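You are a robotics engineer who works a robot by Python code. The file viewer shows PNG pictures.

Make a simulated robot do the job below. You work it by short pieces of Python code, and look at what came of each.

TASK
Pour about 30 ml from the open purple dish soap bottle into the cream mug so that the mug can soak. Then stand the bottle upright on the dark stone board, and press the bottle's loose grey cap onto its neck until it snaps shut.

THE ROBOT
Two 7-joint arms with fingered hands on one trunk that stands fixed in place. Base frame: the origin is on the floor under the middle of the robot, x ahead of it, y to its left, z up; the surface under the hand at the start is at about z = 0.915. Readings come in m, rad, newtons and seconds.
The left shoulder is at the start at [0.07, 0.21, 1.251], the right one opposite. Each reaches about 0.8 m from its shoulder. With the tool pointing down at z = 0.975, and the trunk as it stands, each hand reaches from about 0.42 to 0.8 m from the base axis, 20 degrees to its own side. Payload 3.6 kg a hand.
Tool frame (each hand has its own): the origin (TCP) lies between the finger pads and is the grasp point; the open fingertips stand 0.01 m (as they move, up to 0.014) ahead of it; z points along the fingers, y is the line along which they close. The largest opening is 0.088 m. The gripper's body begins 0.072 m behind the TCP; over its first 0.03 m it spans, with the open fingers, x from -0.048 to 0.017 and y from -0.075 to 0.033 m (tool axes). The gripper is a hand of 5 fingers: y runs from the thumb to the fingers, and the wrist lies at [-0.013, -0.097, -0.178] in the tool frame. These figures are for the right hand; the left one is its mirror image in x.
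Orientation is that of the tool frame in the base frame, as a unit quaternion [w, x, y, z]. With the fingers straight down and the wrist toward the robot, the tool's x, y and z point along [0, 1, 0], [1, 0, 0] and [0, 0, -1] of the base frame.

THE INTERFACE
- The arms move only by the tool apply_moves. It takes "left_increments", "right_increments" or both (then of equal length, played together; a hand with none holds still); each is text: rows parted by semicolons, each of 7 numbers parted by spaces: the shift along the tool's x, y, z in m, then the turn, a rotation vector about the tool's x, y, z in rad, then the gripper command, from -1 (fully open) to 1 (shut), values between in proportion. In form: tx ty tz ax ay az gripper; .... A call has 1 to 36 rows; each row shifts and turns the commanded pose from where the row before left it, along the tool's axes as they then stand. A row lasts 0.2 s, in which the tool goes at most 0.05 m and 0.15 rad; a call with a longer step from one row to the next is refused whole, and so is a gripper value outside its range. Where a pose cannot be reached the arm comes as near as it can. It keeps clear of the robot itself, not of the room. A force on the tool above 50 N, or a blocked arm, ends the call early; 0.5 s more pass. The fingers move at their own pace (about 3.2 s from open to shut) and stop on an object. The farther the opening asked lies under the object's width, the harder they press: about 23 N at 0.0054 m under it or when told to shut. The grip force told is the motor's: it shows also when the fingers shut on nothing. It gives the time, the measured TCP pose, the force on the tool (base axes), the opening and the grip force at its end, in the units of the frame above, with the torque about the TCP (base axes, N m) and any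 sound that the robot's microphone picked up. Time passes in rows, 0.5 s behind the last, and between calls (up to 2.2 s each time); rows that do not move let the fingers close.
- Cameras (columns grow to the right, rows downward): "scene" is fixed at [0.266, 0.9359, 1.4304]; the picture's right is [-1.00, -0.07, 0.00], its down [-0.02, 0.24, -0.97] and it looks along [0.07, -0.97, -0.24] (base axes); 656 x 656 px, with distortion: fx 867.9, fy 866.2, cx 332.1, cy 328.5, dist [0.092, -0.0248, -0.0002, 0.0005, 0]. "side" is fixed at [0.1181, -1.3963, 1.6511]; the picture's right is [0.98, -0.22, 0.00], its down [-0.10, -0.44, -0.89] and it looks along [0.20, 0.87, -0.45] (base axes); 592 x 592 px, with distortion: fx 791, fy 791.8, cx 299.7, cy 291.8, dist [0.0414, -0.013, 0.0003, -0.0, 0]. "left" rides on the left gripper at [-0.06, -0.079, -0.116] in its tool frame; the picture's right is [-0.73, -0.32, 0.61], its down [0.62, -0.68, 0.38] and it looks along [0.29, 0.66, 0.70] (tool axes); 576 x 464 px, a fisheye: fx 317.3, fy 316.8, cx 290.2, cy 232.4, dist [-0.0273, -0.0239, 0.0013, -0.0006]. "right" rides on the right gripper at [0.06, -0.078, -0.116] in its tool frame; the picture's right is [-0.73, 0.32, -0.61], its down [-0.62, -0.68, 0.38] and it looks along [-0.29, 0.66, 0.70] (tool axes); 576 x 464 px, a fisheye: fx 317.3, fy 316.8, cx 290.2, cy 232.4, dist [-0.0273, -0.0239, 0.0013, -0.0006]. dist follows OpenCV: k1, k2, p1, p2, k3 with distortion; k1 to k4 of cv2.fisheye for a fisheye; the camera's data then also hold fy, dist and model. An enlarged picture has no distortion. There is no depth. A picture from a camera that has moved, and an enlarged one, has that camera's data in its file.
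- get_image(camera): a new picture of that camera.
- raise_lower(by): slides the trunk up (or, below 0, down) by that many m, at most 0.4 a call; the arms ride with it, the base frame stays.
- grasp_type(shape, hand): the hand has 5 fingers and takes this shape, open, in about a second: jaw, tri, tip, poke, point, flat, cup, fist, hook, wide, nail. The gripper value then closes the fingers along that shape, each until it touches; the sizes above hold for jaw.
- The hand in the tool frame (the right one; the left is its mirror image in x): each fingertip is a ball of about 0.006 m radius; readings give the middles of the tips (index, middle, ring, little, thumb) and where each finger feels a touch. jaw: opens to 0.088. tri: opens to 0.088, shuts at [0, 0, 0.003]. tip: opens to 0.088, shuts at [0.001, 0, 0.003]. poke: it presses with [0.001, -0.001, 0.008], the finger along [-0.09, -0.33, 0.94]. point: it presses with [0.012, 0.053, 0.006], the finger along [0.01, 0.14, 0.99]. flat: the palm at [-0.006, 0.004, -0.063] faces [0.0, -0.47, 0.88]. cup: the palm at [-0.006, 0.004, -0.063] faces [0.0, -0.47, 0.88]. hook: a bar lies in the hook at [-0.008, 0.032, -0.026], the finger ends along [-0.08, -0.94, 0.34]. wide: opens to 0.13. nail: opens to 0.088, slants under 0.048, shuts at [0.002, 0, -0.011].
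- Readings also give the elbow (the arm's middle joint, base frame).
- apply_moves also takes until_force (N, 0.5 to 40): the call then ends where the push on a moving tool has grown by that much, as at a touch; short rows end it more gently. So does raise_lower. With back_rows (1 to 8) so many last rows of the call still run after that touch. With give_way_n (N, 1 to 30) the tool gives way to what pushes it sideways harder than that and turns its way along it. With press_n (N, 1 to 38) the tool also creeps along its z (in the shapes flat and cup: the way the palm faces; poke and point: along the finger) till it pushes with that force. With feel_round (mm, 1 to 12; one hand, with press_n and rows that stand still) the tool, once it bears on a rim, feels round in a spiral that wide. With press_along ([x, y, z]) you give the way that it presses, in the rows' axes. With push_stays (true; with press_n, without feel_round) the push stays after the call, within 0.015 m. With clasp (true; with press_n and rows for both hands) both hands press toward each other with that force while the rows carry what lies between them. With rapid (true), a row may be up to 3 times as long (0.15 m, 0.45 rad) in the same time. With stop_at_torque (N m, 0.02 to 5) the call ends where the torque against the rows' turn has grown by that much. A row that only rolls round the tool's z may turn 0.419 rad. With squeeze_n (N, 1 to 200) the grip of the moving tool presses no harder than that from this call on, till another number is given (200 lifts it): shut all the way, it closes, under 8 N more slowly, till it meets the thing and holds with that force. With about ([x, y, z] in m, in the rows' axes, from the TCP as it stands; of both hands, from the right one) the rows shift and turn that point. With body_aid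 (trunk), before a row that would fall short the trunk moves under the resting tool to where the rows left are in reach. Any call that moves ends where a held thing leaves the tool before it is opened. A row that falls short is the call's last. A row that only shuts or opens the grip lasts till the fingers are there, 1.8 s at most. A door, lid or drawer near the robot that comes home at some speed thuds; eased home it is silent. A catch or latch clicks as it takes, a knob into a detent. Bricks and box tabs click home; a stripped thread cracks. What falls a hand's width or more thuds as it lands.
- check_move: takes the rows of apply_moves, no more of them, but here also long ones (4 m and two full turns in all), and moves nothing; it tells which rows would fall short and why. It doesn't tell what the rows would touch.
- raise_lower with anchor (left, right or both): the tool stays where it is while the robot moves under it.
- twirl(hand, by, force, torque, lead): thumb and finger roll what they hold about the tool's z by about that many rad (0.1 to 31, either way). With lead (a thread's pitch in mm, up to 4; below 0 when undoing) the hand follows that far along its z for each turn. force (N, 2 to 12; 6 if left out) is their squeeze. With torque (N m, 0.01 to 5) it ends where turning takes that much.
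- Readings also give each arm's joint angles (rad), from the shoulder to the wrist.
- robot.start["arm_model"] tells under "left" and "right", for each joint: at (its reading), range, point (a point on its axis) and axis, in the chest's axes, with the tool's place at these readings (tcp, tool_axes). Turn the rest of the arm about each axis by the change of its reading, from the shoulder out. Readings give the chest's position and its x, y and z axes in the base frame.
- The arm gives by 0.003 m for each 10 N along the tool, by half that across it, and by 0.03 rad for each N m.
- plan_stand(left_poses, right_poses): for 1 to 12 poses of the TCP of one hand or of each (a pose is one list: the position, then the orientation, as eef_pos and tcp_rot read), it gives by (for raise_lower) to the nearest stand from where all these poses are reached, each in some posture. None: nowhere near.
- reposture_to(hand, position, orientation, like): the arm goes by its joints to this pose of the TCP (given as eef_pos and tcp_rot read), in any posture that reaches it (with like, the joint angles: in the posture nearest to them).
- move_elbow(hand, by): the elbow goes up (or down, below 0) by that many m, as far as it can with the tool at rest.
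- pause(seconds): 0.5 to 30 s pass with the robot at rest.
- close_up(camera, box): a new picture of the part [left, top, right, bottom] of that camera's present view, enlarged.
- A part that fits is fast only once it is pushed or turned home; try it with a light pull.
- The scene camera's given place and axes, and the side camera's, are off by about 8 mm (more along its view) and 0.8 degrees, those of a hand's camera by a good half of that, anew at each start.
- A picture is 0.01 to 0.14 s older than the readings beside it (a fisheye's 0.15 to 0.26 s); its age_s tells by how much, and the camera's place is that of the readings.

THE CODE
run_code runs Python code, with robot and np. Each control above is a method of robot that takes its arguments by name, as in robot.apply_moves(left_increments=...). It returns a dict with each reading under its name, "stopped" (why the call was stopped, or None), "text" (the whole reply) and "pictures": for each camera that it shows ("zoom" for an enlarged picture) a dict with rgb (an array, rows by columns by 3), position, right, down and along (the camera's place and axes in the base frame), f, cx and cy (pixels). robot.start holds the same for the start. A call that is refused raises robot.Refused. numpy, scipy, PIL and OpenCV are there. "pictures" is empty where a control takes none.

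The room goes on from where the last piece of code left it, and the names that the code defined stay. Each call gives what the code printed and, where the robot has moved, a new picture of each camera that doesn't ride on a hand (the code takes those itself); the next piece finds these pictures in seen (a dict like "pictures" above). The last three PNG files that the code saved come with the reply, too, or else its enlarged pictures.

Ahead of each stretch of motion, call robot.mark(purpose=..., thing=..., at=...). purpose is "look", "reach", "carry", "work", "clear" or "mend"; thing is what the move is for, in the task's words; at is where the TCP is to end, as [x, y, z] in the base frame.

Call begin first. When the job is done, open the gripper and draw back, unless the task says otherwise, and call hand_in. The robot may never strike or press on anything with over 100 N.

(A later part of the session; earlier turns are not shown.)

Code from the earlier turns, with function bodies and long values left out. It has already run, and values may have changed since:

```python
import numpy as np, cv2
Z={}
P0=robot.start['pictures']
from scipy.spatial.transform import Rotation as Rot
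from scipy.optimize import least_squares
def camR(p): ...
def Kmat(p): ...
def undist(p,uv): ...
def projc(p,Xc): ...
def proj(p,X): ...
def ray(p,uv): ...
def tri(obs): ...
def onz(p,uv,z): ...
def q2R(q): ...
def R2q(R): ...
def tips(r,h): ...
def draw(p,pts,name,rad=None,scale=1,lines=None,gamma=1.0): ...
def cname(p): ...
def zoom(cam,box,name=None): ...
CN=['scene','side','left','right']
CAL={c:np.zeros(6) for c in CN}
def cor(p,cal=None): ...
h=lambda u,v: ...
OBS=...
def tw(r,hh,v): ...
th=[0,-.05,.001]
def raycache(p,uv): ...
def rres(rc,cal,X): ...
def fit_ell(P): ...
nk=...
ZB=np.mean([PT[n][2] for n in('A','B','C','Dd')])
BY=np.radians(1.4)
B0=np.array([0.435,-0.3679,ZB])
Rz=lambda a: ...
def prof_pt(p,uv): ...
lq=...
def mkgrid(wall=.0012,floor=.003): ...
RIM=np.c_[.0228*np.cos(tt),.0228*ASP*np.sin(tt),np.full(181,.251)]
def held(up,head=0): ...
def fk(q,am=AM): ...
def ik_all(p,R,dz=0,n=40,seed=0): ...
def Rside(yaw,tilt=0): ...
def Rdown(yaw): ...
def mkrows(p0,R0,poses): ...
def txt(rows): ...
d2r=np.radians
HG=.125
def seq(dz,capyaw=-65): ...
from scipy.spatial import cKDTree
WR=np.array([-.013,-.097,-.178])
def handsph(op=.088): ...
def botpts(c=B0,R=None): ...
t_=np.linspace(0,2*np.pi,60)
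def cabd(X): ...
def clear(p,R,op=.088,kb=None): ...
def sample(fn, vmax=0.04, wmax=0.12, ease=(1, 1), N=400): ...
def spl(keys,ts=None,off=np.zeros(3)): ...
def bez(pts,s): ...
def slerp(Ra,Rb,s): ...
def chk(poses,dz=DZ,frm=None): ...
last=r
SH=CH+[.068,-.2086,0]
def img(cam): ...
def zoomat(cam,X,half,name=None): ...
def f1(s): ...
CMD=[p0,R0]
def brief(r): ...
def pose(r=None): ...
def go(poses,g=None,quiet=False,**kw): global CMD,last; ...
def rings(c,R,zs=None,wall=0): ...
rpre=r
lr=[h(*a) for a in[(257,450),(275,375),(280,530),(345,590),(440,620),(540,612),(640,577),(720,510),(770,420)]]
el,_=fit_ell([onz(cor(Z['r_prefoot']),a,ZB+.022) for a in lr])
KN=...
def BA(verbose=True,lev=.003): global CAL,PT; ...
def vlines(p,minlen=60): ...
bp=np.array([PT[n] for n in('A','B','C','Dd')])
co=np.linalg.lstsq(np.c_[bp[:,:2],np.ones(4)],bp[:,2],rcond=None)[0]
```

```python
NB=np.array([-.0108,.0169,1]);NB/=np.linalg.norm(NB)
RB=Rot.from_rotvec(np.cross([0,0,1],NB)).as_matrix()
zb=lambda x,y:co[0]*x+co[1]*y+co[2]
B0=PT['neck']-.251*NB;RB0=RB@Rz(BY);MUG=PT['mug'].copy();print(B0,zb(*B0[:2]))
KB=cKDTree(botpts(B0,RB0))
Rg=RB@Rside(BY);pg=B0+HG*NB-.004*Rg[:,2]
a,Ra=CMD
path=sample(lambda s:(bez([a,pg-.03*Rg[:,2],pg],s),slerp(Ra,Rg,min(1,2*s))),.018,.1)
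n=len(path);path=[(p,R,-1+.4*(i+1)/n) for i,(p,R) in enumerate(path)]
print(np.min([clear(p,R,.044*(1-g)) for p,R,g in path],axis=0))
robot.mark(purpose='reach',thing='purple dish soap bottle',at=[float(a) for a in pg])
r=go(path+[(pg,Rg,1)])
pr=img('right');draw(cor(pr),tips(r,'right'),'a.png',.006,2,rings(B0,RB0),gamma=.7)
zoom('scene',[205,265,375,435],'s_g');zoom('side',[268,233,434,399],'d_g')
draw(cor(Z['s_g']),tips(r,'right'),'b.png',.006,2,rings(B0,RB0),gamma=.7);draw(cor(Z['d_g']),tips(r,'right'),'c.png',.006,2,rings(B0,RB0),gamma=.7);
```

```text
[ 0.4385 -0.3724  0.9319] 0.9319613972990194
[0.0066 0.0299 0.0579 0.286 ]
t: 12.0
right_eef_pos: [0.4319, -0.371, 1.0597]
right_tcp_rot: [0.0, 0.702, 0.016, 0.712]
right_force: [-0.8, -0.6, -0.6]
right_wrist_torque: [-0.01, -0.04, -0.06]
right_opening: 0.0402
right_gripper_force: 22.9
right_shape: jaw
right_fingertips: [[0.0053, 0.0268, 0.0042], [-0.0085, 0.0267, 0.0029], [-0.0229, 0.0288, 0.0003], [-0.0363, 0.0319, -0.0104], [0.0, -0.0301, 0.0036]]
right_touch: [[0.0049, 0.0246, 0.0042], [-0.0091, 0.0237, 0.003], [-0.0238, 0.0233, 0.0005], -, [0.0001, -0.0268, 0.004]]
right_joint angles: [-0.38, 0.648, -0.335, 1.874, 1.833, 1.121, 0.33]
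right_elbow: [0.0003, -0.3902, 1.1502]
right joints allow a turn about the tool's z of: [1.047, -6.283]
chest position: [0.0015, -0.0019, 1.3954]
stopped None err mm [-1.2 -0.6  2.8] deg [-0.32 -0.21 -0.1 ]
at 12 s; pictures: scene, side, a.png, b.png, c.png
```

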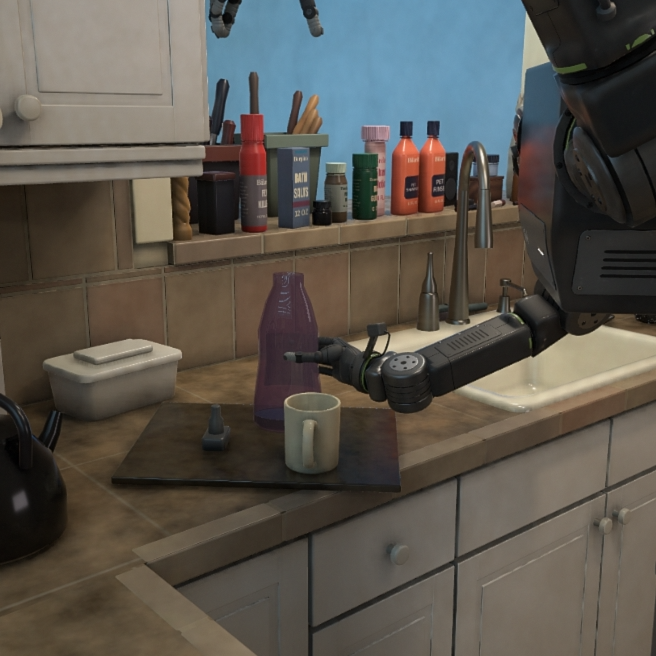

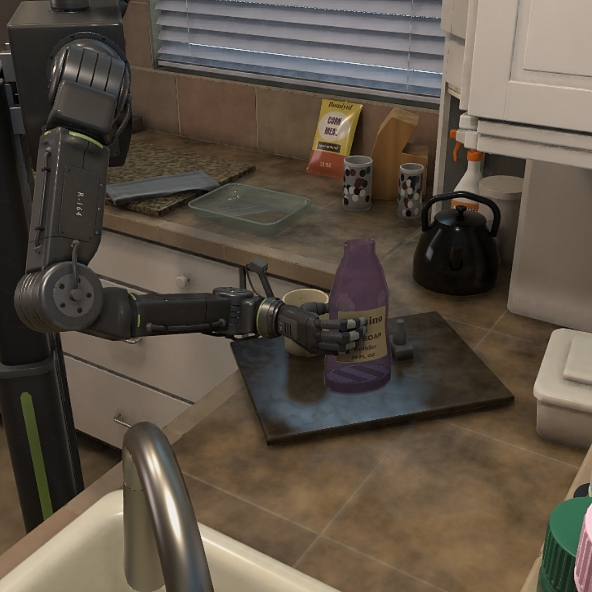

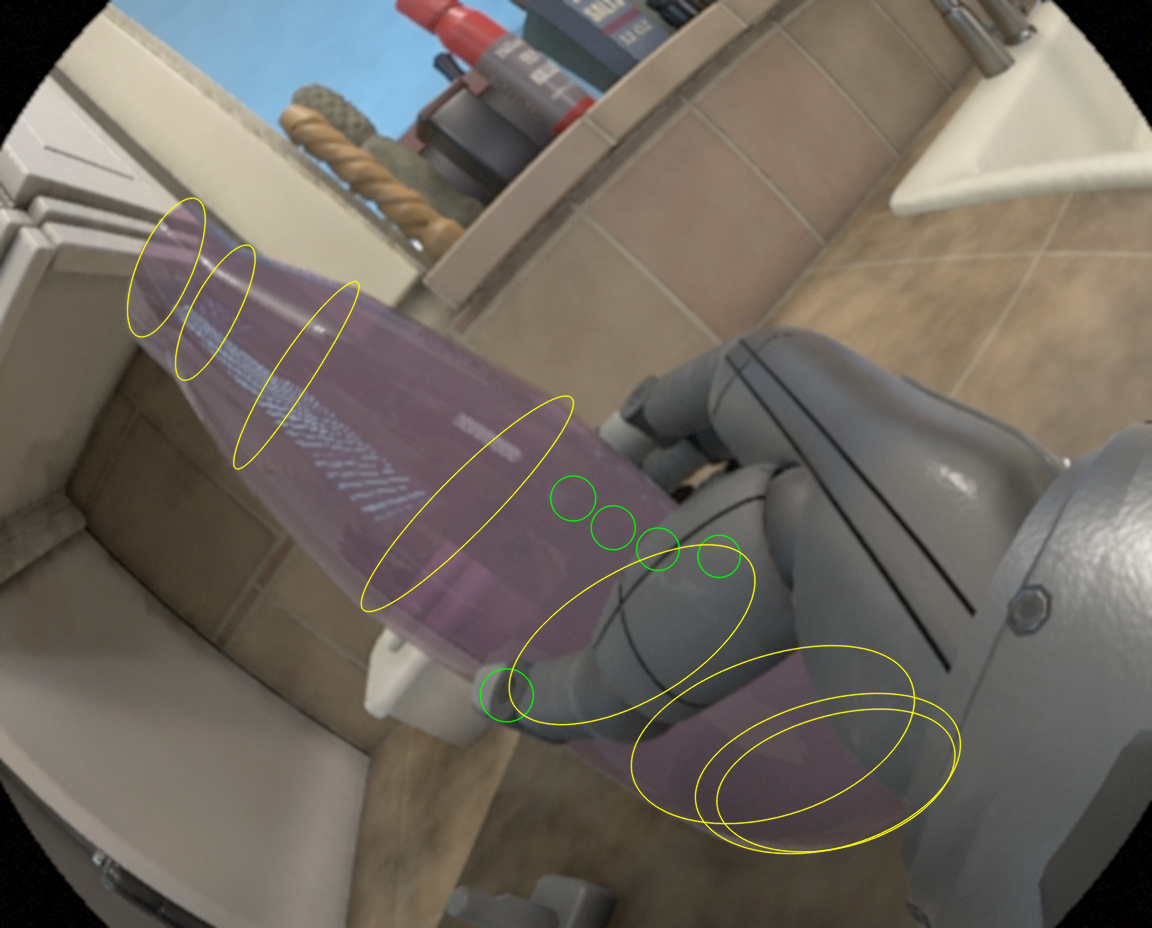

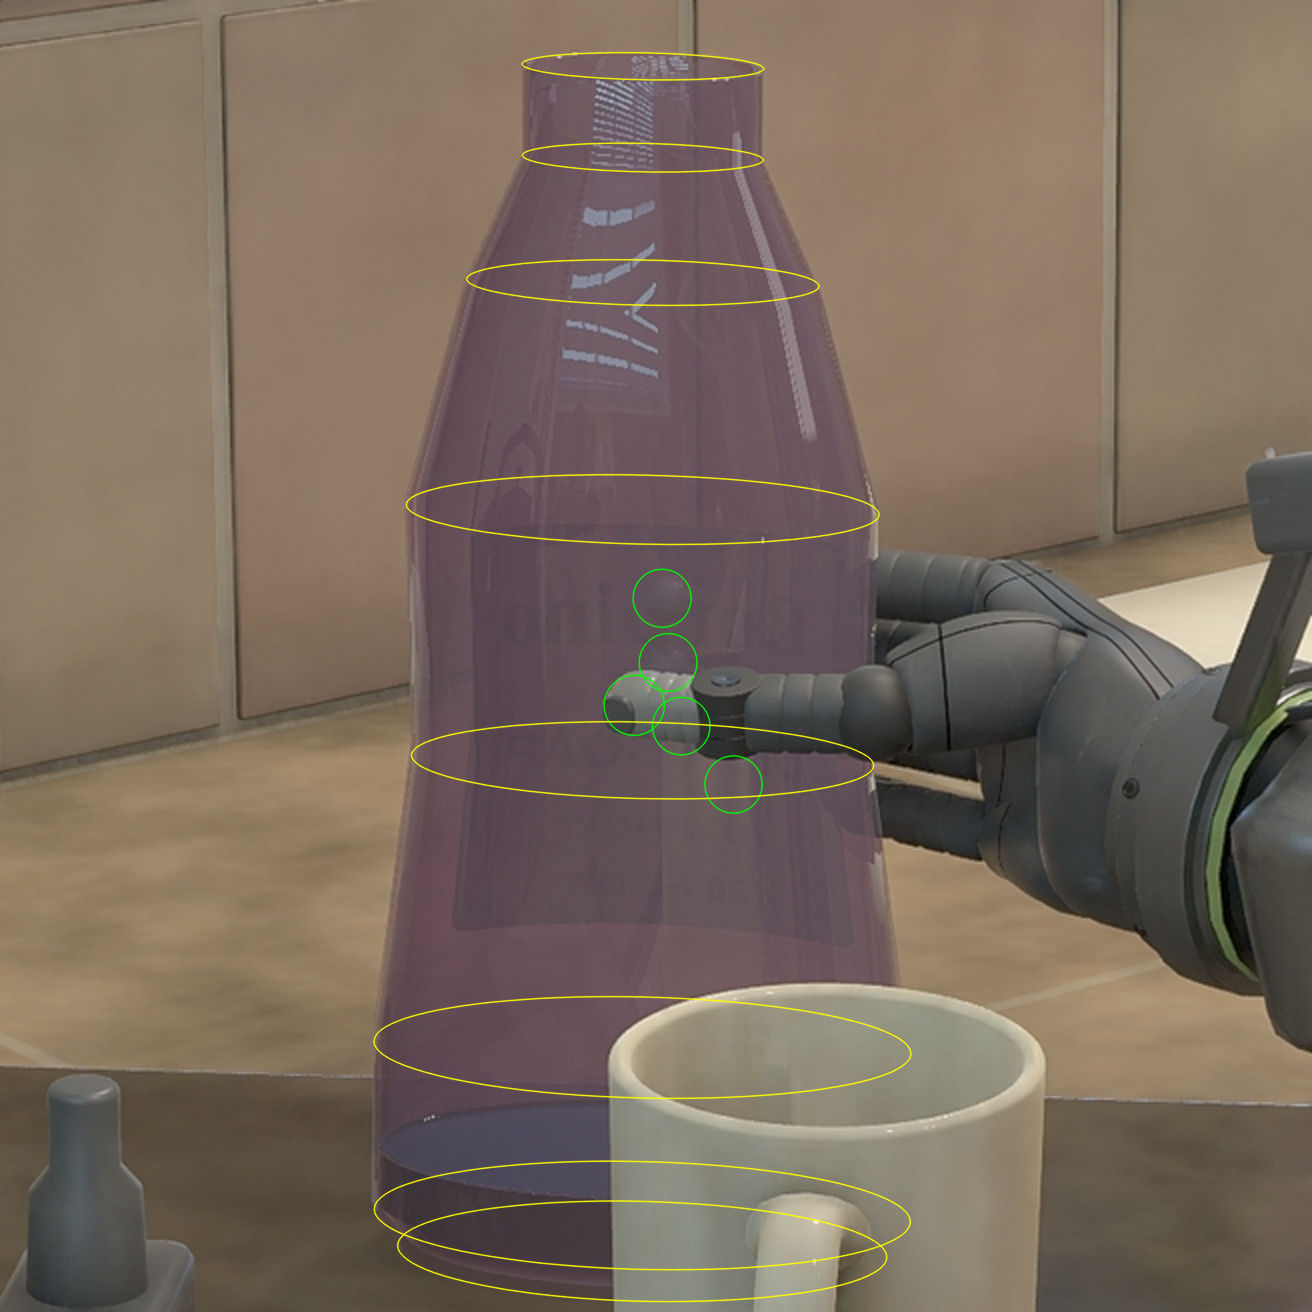

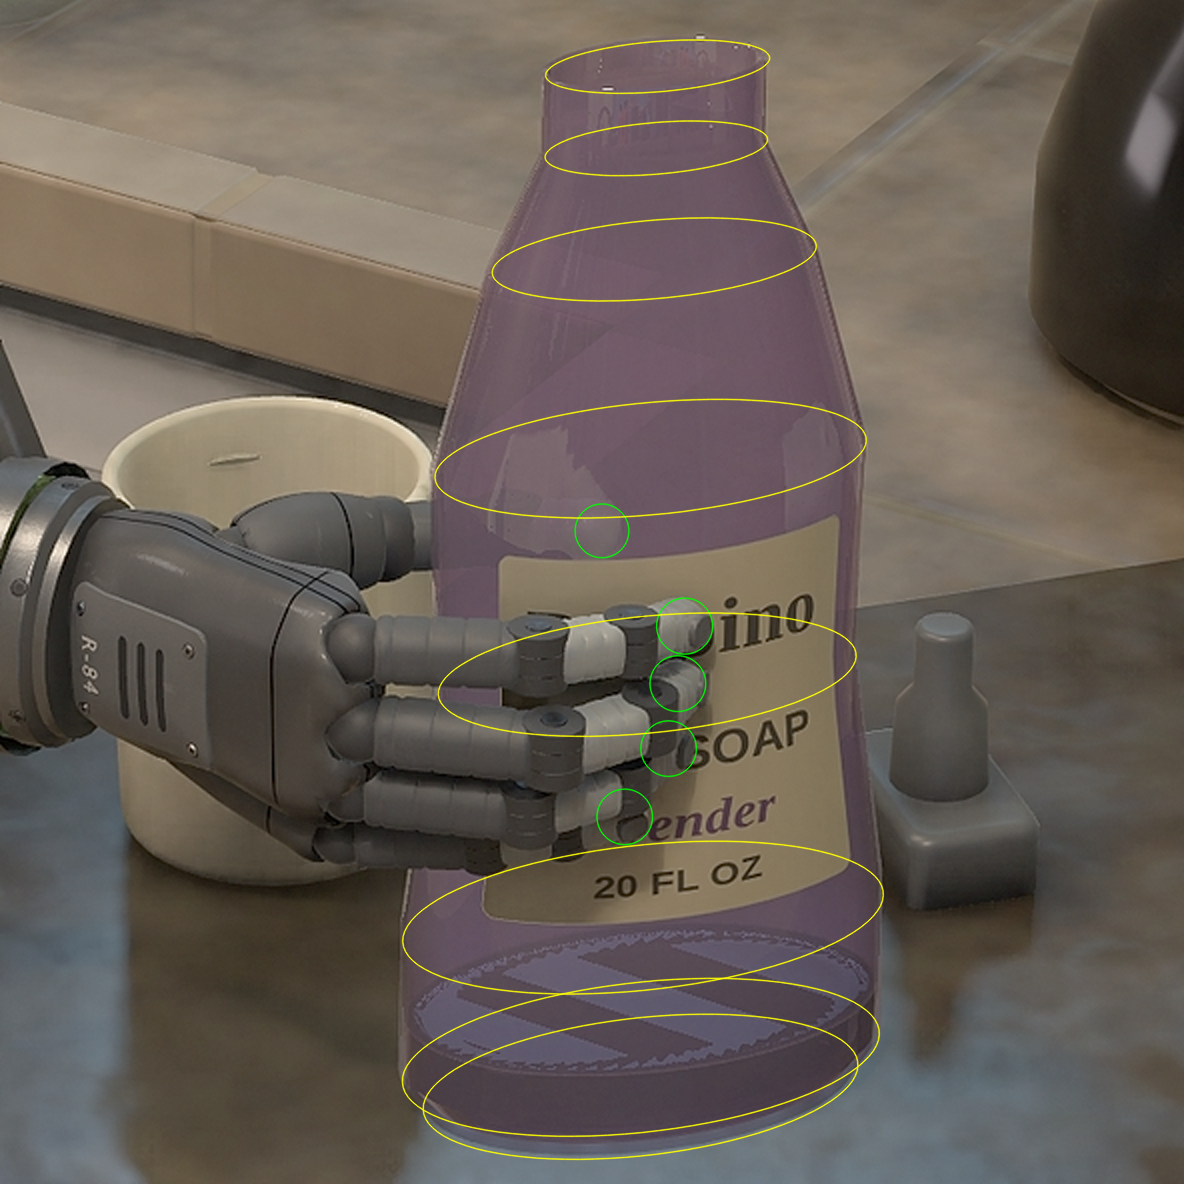

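```python
rg=last;pG,RG=pose(rg)
bH=RG.T@(B0+[0,.0015,0]-pG);RbH=RG.T@RB0   # bottle in hand
print(bH,RbH)
NBOX=[50,85,140,175];zoom('right',NBOX,'r_n0')
def bot(p,R): return p+R@bH,R@RbH
def lip(p,R):
    c,Rb=bot(p,R);X=RIM@Rb.T+c;return X[X[:,2].argmin()],np.degrees(np.arccos(Rb[2,2]))
PHI=d2r(105);DP=np.array([np.cos(PHI),np.sin(PHI),0])
def Rpour(t,phi=PHI): return Rz(phi)@Rot.from_rotvec([0,d2r(t),0]).as_matrix()@RbH.T
LIPH=bH+RbH@[.0228,0,.251]
ppour=MUG+[0,0,.02]-.009*DP-Rpour(95)@LIPH;print(ppour)
BP=botpts(np.zeros(3),np.eye(3))
mugpts=np.concatenate([np.c_[.0403*np.cos(t_),.0403*np.sin(t_),np.full(60,z)] for z in np.linspace(-.094,.001,24)])@RB.T+MUG;KM=cKDTree(mugpts)
def bclear(p,R):
    c,Rb=bot(p,R);X=BP@Rb.T+c
    return np.array([KM.query(X)[0].min(),(X[:,2]-zb(X[:,0],X[:,1])).min(),np.linalg.norm(X-(PT['captip']-[0,0,.03]),axis=1).min()-.04])
def ramp(s,a):  # eased start
    return (s*s/(2*a) if s<a else s-a/2)/(1-a/2)
def f2(s):
    u=ramp(max(0,(s-.06)/.94),.2)
    return bez([pg,pg+[0,0,.075],pg+[0,-.005,.02],ppour+[0,-.005,.005],ppour],s),slerp(Rg,Rpour(80),u)
path2=sample(f2,.016,.11)
for p,R in path2: print(p,lip(p,R)[0],round(lip(p,R)[1]),bclear(p,R),clear(p,R,.045)[1:],round(np.linalg.norm(p+R@WR-SH),3))
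print(len(path2),chk(path2+[(ppour,Rpour(90)),(ppour,Rpour(100))],0,CMD))
```

```text
[-0.1278 -0.0029  0.0048] [[-0.0035  0.0057  1.    ]
 [-0.0018 -1.      0.0056]
 [ 1.     -0.0018  0.0035]]
[ 0.4204 -0.3567  1.0826]
[ 0.4331 -0.3704  1.0624] [ 0.4203 -0.3588  1.1854] 1 [0.0724 0.0025 0.0408] [0.0318 0.0634 0.2812] 0.4
[ 0.4331 -0.3705  1.0735] [ 0.4208 -0.3586  1.1965] 1 [0.0727 0.0136 0.0409] [0.0361 0.0746 0.2714] 0.391
[ 0.433  -0.3708  1.088 ] [ 0.4558 -0.3519  1.2099] 3 [0.0767 0.0262 0.0459] [0.0502 0.091  0.2571] 0.376
[ 0.4327 -0.3709  1.0929] [ 0.4625 -0.3437  1.2121] 8 [0.0816 0.0284 0.0538] [0.0631 0.1002 0.2505] 0.369
[ 0.4324 -0.3709  1.0948] [ 0.4665 -0.3344  1.2104] 12 [0.0853 0.0283 0.0608] [0.0746 0.1076 0.2467] 0.364
[ 0.432  -0.3709  1.0957] [ 0.469  -0.3247  1.2068] 17 [0.0885 0.0278 0.067 ] [0.0857 0.115  0.244 ] 0.361
[ 0.4315 -0.3707  1.0957] [ 0.4705 -0.315   1.2018] 21 [0.0909 0.0272 0.0722] [0.0931 0.1227 0.2407] 0.358
[ 0.4309 -0.3704  1.0951] [ 0.4709 -0.3053  1.1954] 26 [0.0923 0.0268 0.0771] [0.0923 0.1309 0.237 ] 0.357
[ 0.4302 -0.37    1.0942] [ 0.4702 -0.2959  1.1881] 30 [0.0925 0.0266 0.0815] [0.0915 0.1376 0.2339] 0.356
[ 0.4295 -0.3695  1.0929] [ 0.4685 -0.2868  1.1799] 35 [0.0907 0.0268 0.085 ] [0.0908 0.1424 0.2314] 0.355
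[ 0.4287 -0.3688  1.0916] [ 0.4658 -0.2782  1.1712] 39 [0.0877 0.0276 0.0877] [0.0903 0.1436 0.2294] 0.355
[ 0.4278 -0.368   1.0902] [ 0.462 -0.27   1.162] 43 [0.0834 0.0289 0.0898] [0.09   0.1421 0.228 ] 0.356
[ 0.4268 -0.3671  1.0889] [ 0.4573 -0.2624  1.1527] 47 [0.0781 0.031  0.0912] [0.09   0.1408 0.2263] 0.356
[ 0.4259 -0.3661  1.0877] [ 0.4517 -0.2556  1.1432] 52 [0.0721 0.0336 0.0913] [0.0904 0.1399 0.2225] 0.357
[ 0.4249 -0.3649  1.0867] [ 0.4452 -0.2496  1.1339] 56 [0.0663 0.0369 0.0916] [0.091  0.1393 0.2191] 0.358
[ 0.4239 -0.3638  1.0858] [ 0.4376 -0.2443  1.1247] 59 [0.0606 0.0408 0.092 ] [0.0918 0.1391 0.216 ] 0.359
[ 0.423  -0.3625  1.0852] [ 0.4299 -0.2401  1.1158] 63 [0.0549 0.0449 0.0929] [0.0928 0.1394 0.2135] 0.36
[ 0.4222 -0.3613  1.0846] [ 0.4216 -0.2369  1.1072] 67 [0.049  0.049  0.0941] [0.0941 0.1399 0.2116] 0.361
[ 0.4215 -0.36    1.0842] [ 0.413  -0.2348  1.099 ] 70 [0.0435 0.0536 0.0957] [0.0955 0.1408 0.2103] 0.363
[ 0.4209 -0.3588  1.0838] [ 0.4041 -0.2338  1.0912] 74 [0.0384 0.0584 0.0975] [0.0971 0.1418 0.2035] 0.365
[ 0.4205 -0.3577  1.0833] [ 0.395  -0.234   1.0837] 77 [0.0338 0.0632 0.0995] [0.0987 0.1429 0.1935] 0.368
[ 0.4204 -0.3571  1.0828] [ 0.3889 -0.2348  1.0787] 79 [0.0309 0.0665 0.1007] [0.0986 0.1419 0.1858] 0.37
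[ 0.4204 -0.3567  1.0826] [ 0.3856 -0.2354  1.0763] 80 [0.0296 0.0681 0.1013] [0.0972 0.1411 0.1821] 0.371
23 every row is in reach
at 12 s; pictures: scene, side, 064_zoom.png
```

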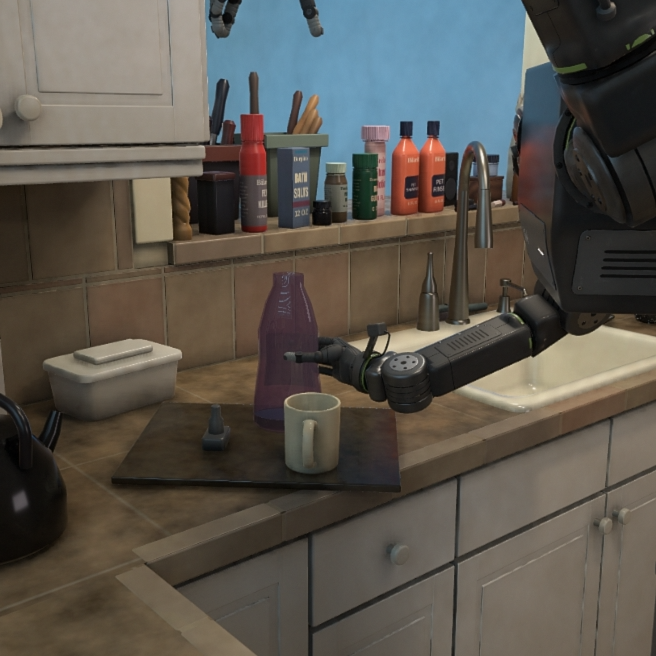

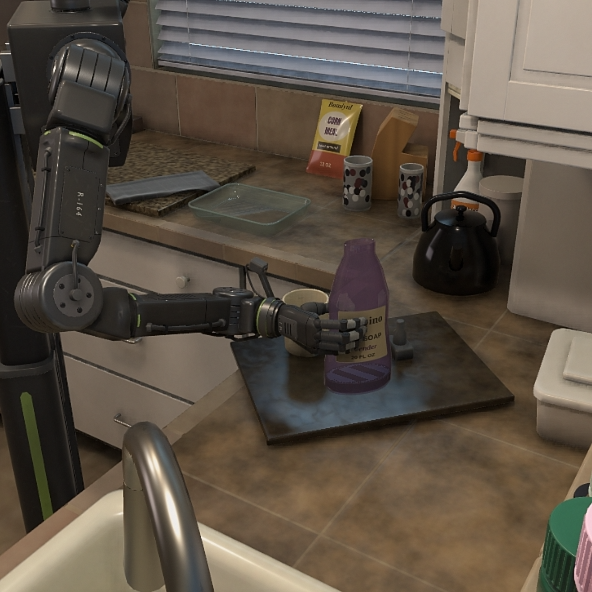

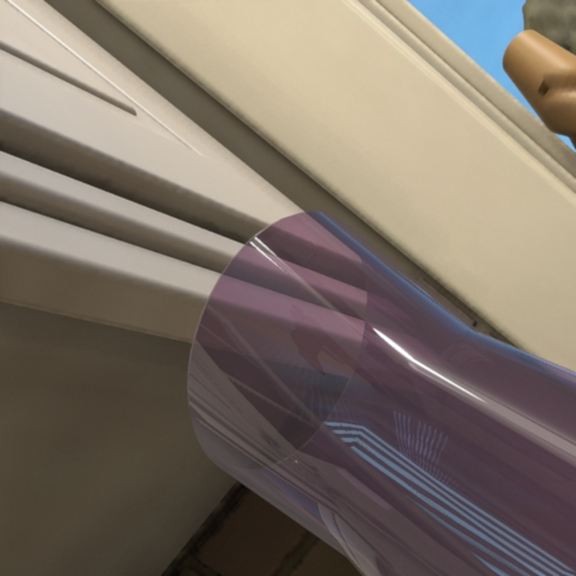

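```python
robot.mark(purpose='carry',thing='purple dish soap bottle',at=[float(a) for a in ppour])
r=go(path2,1);print(lip(*pose()))
pr=img('right');draw(cor(pr),[lip(*pose())[0]],'a.png',None,2,rings(*bot(*pose())),gamma=.7)
zoomat('right',MUG-[0,0,.03],65,'r_mug80');draw(cor(Z['r_mug80']),None,'b.png',None,2,gamma=.8)
zoomat('left',MUG+[0.01,-.04,.02],55,'l_80');draw(cor(Z['l_80']),[lip(*pose())[0]],'c.png',None,2,rings(*bot(*pose()),[.251]),gamma=.8);
```

```text
t: 17.3
right_eef_pos: [0.4198, -0.3571, 1.0834]
right_tcp_rot: [-0.066, 0.605, 0.791, 0.055]
right_force: [-0.2, 0.6, -1.7]
right_wrist_torque: [0.06, 0.0, -0.01]
right_opening: 0.0389
right_gripper_force: 23.0
right_shape: jaw
right_fingertips: [[0.0049, 0.0269, 0.0025], [-0.0085, 0.0267, 0.0029], [-0.0229, 0.0288, 0.0003], [-0.0349, 0.0275, -0.0099], [-0.0007, -0.0306, 0.002]]
right_touch: [[0.0051, 0.0242, 0.0028], [-0.0097, 0.0236, 0.0026], [-0.0232, 0.0242, 0.0003], -, [-0.0013, -0.0274, 0.0017]]
right_joint angles: [-0.707, 2.292, -0.3, 2.032, 1.77, 0.297, 0.318]
right_elbow: [0.218, -0.4436, 1.5234]
right joints allow a turn about the tool's z of: [0.0, 0.0]
chest position: [0.0034, -0.0019, 1.3948]
stopped None err mm [-0.6 -0.4  0.8] deg [-0.27 -0.33 -0.16]
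(array([ 0.3854, -0.2357,  1.0764]), np.float64(80.34394107793345))
at 17 s; pictures: scene, side, a.png, b.png, c.png
```

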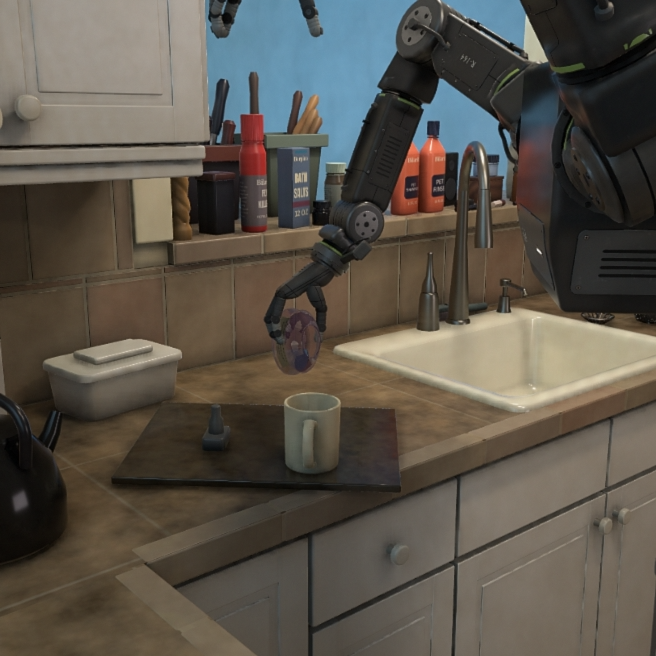

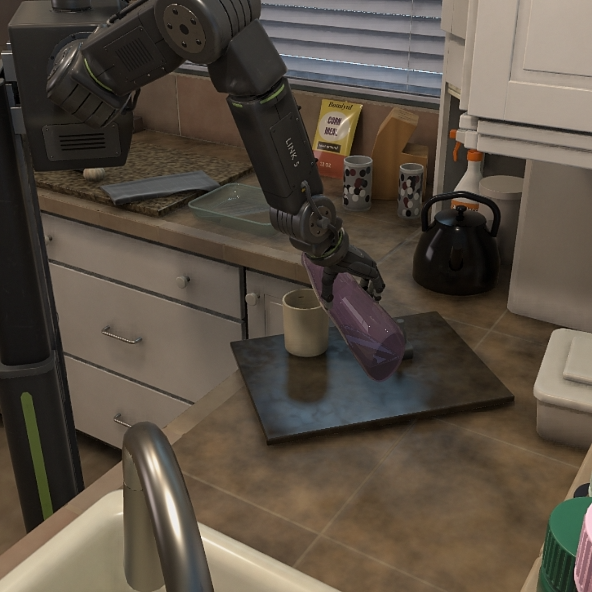

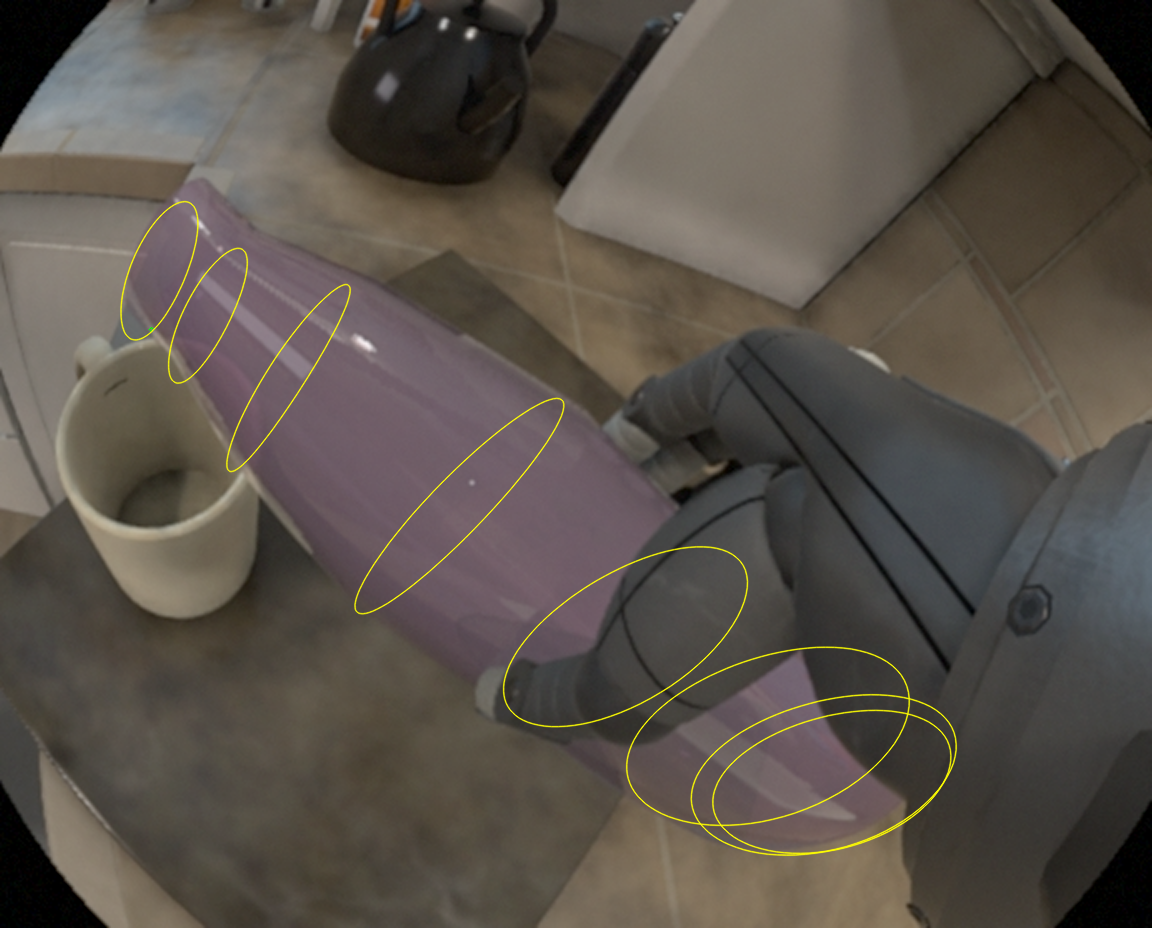

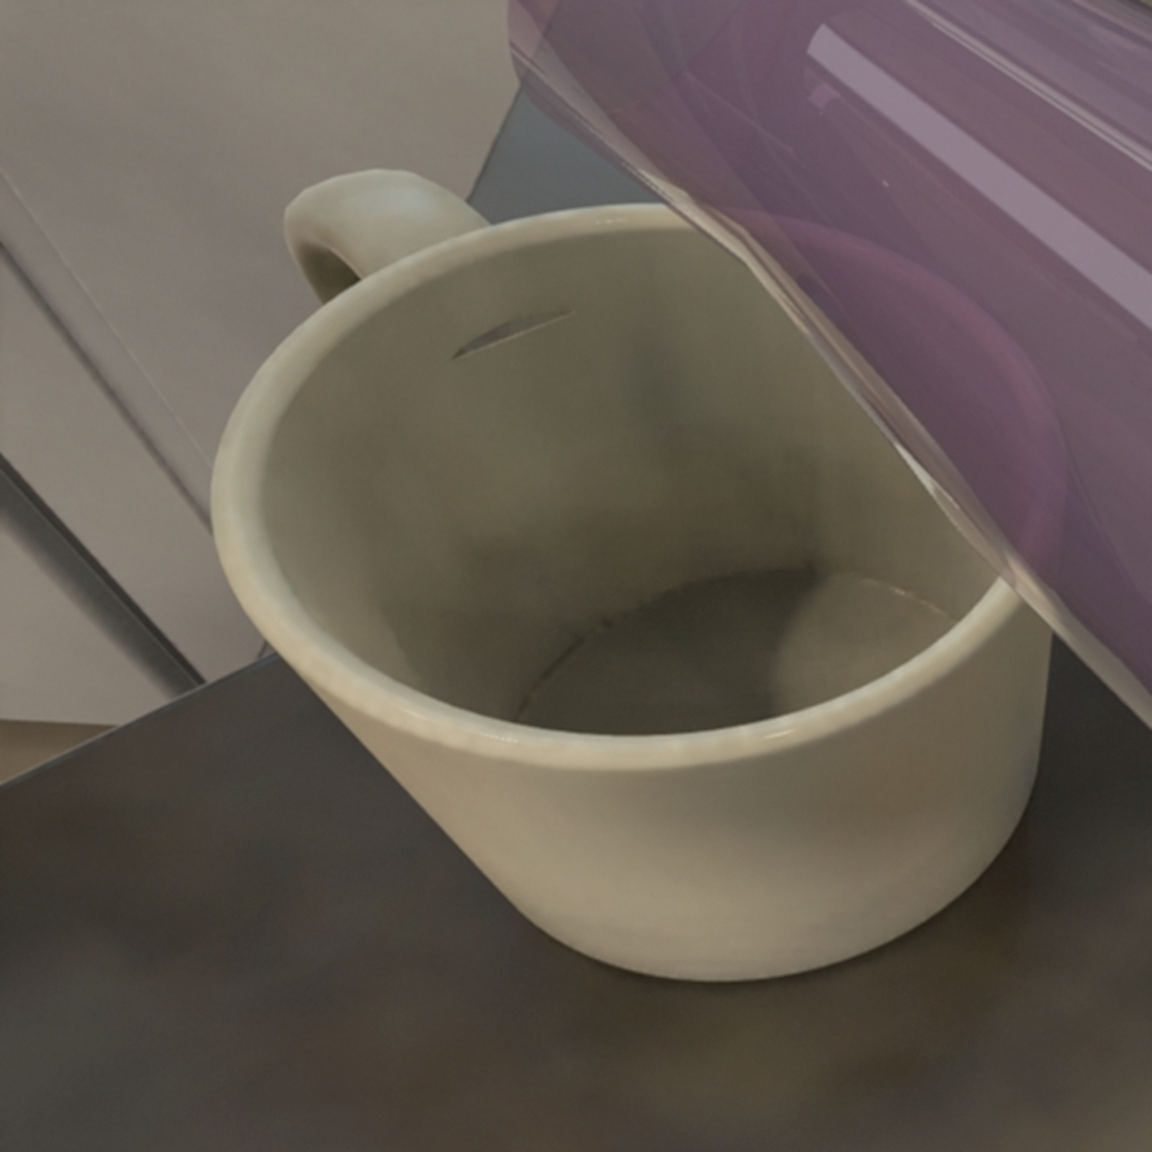

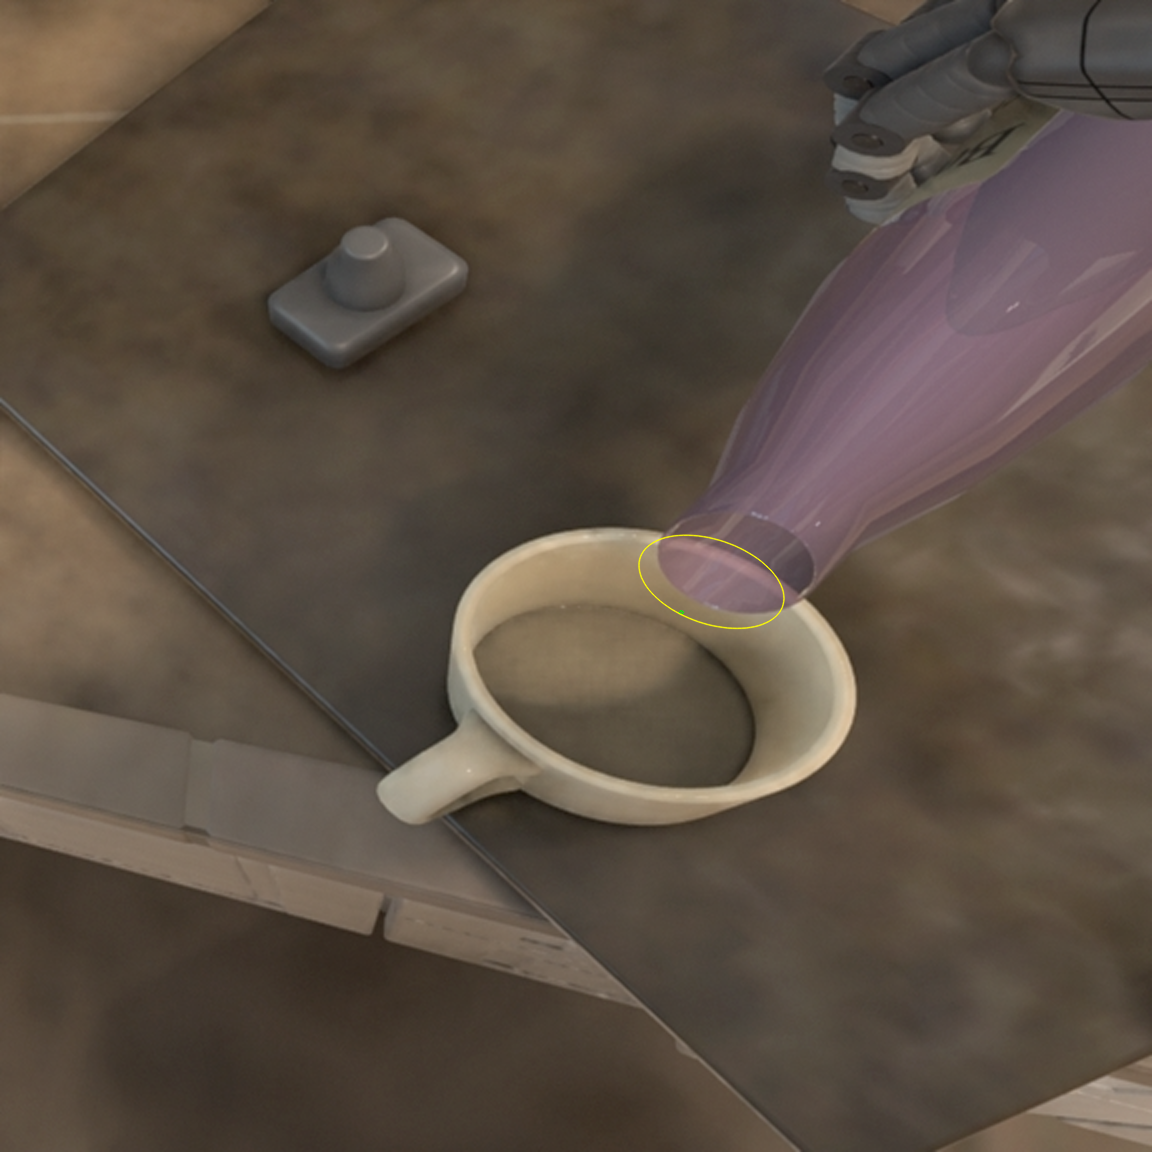

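```python
r80=last;Z['r_80']=pr
zoom('scene',[258,300,338,380],'s_80');zoom('side',[285,245,425,385],'d_80');zoom('right',NBOX,'r_n80')
draw(cor(Z['s_80']),None,'a.png',None,2,gamma=.6);draw(cor(Z['d_80']),None,'b.png',None,2,gamma=.6);draw(cor(Z['r_n80']),None,'c.png',None,2,gamma=.7);
```

```text
at 17 s; pictures: a.png, b.png, c.png
```

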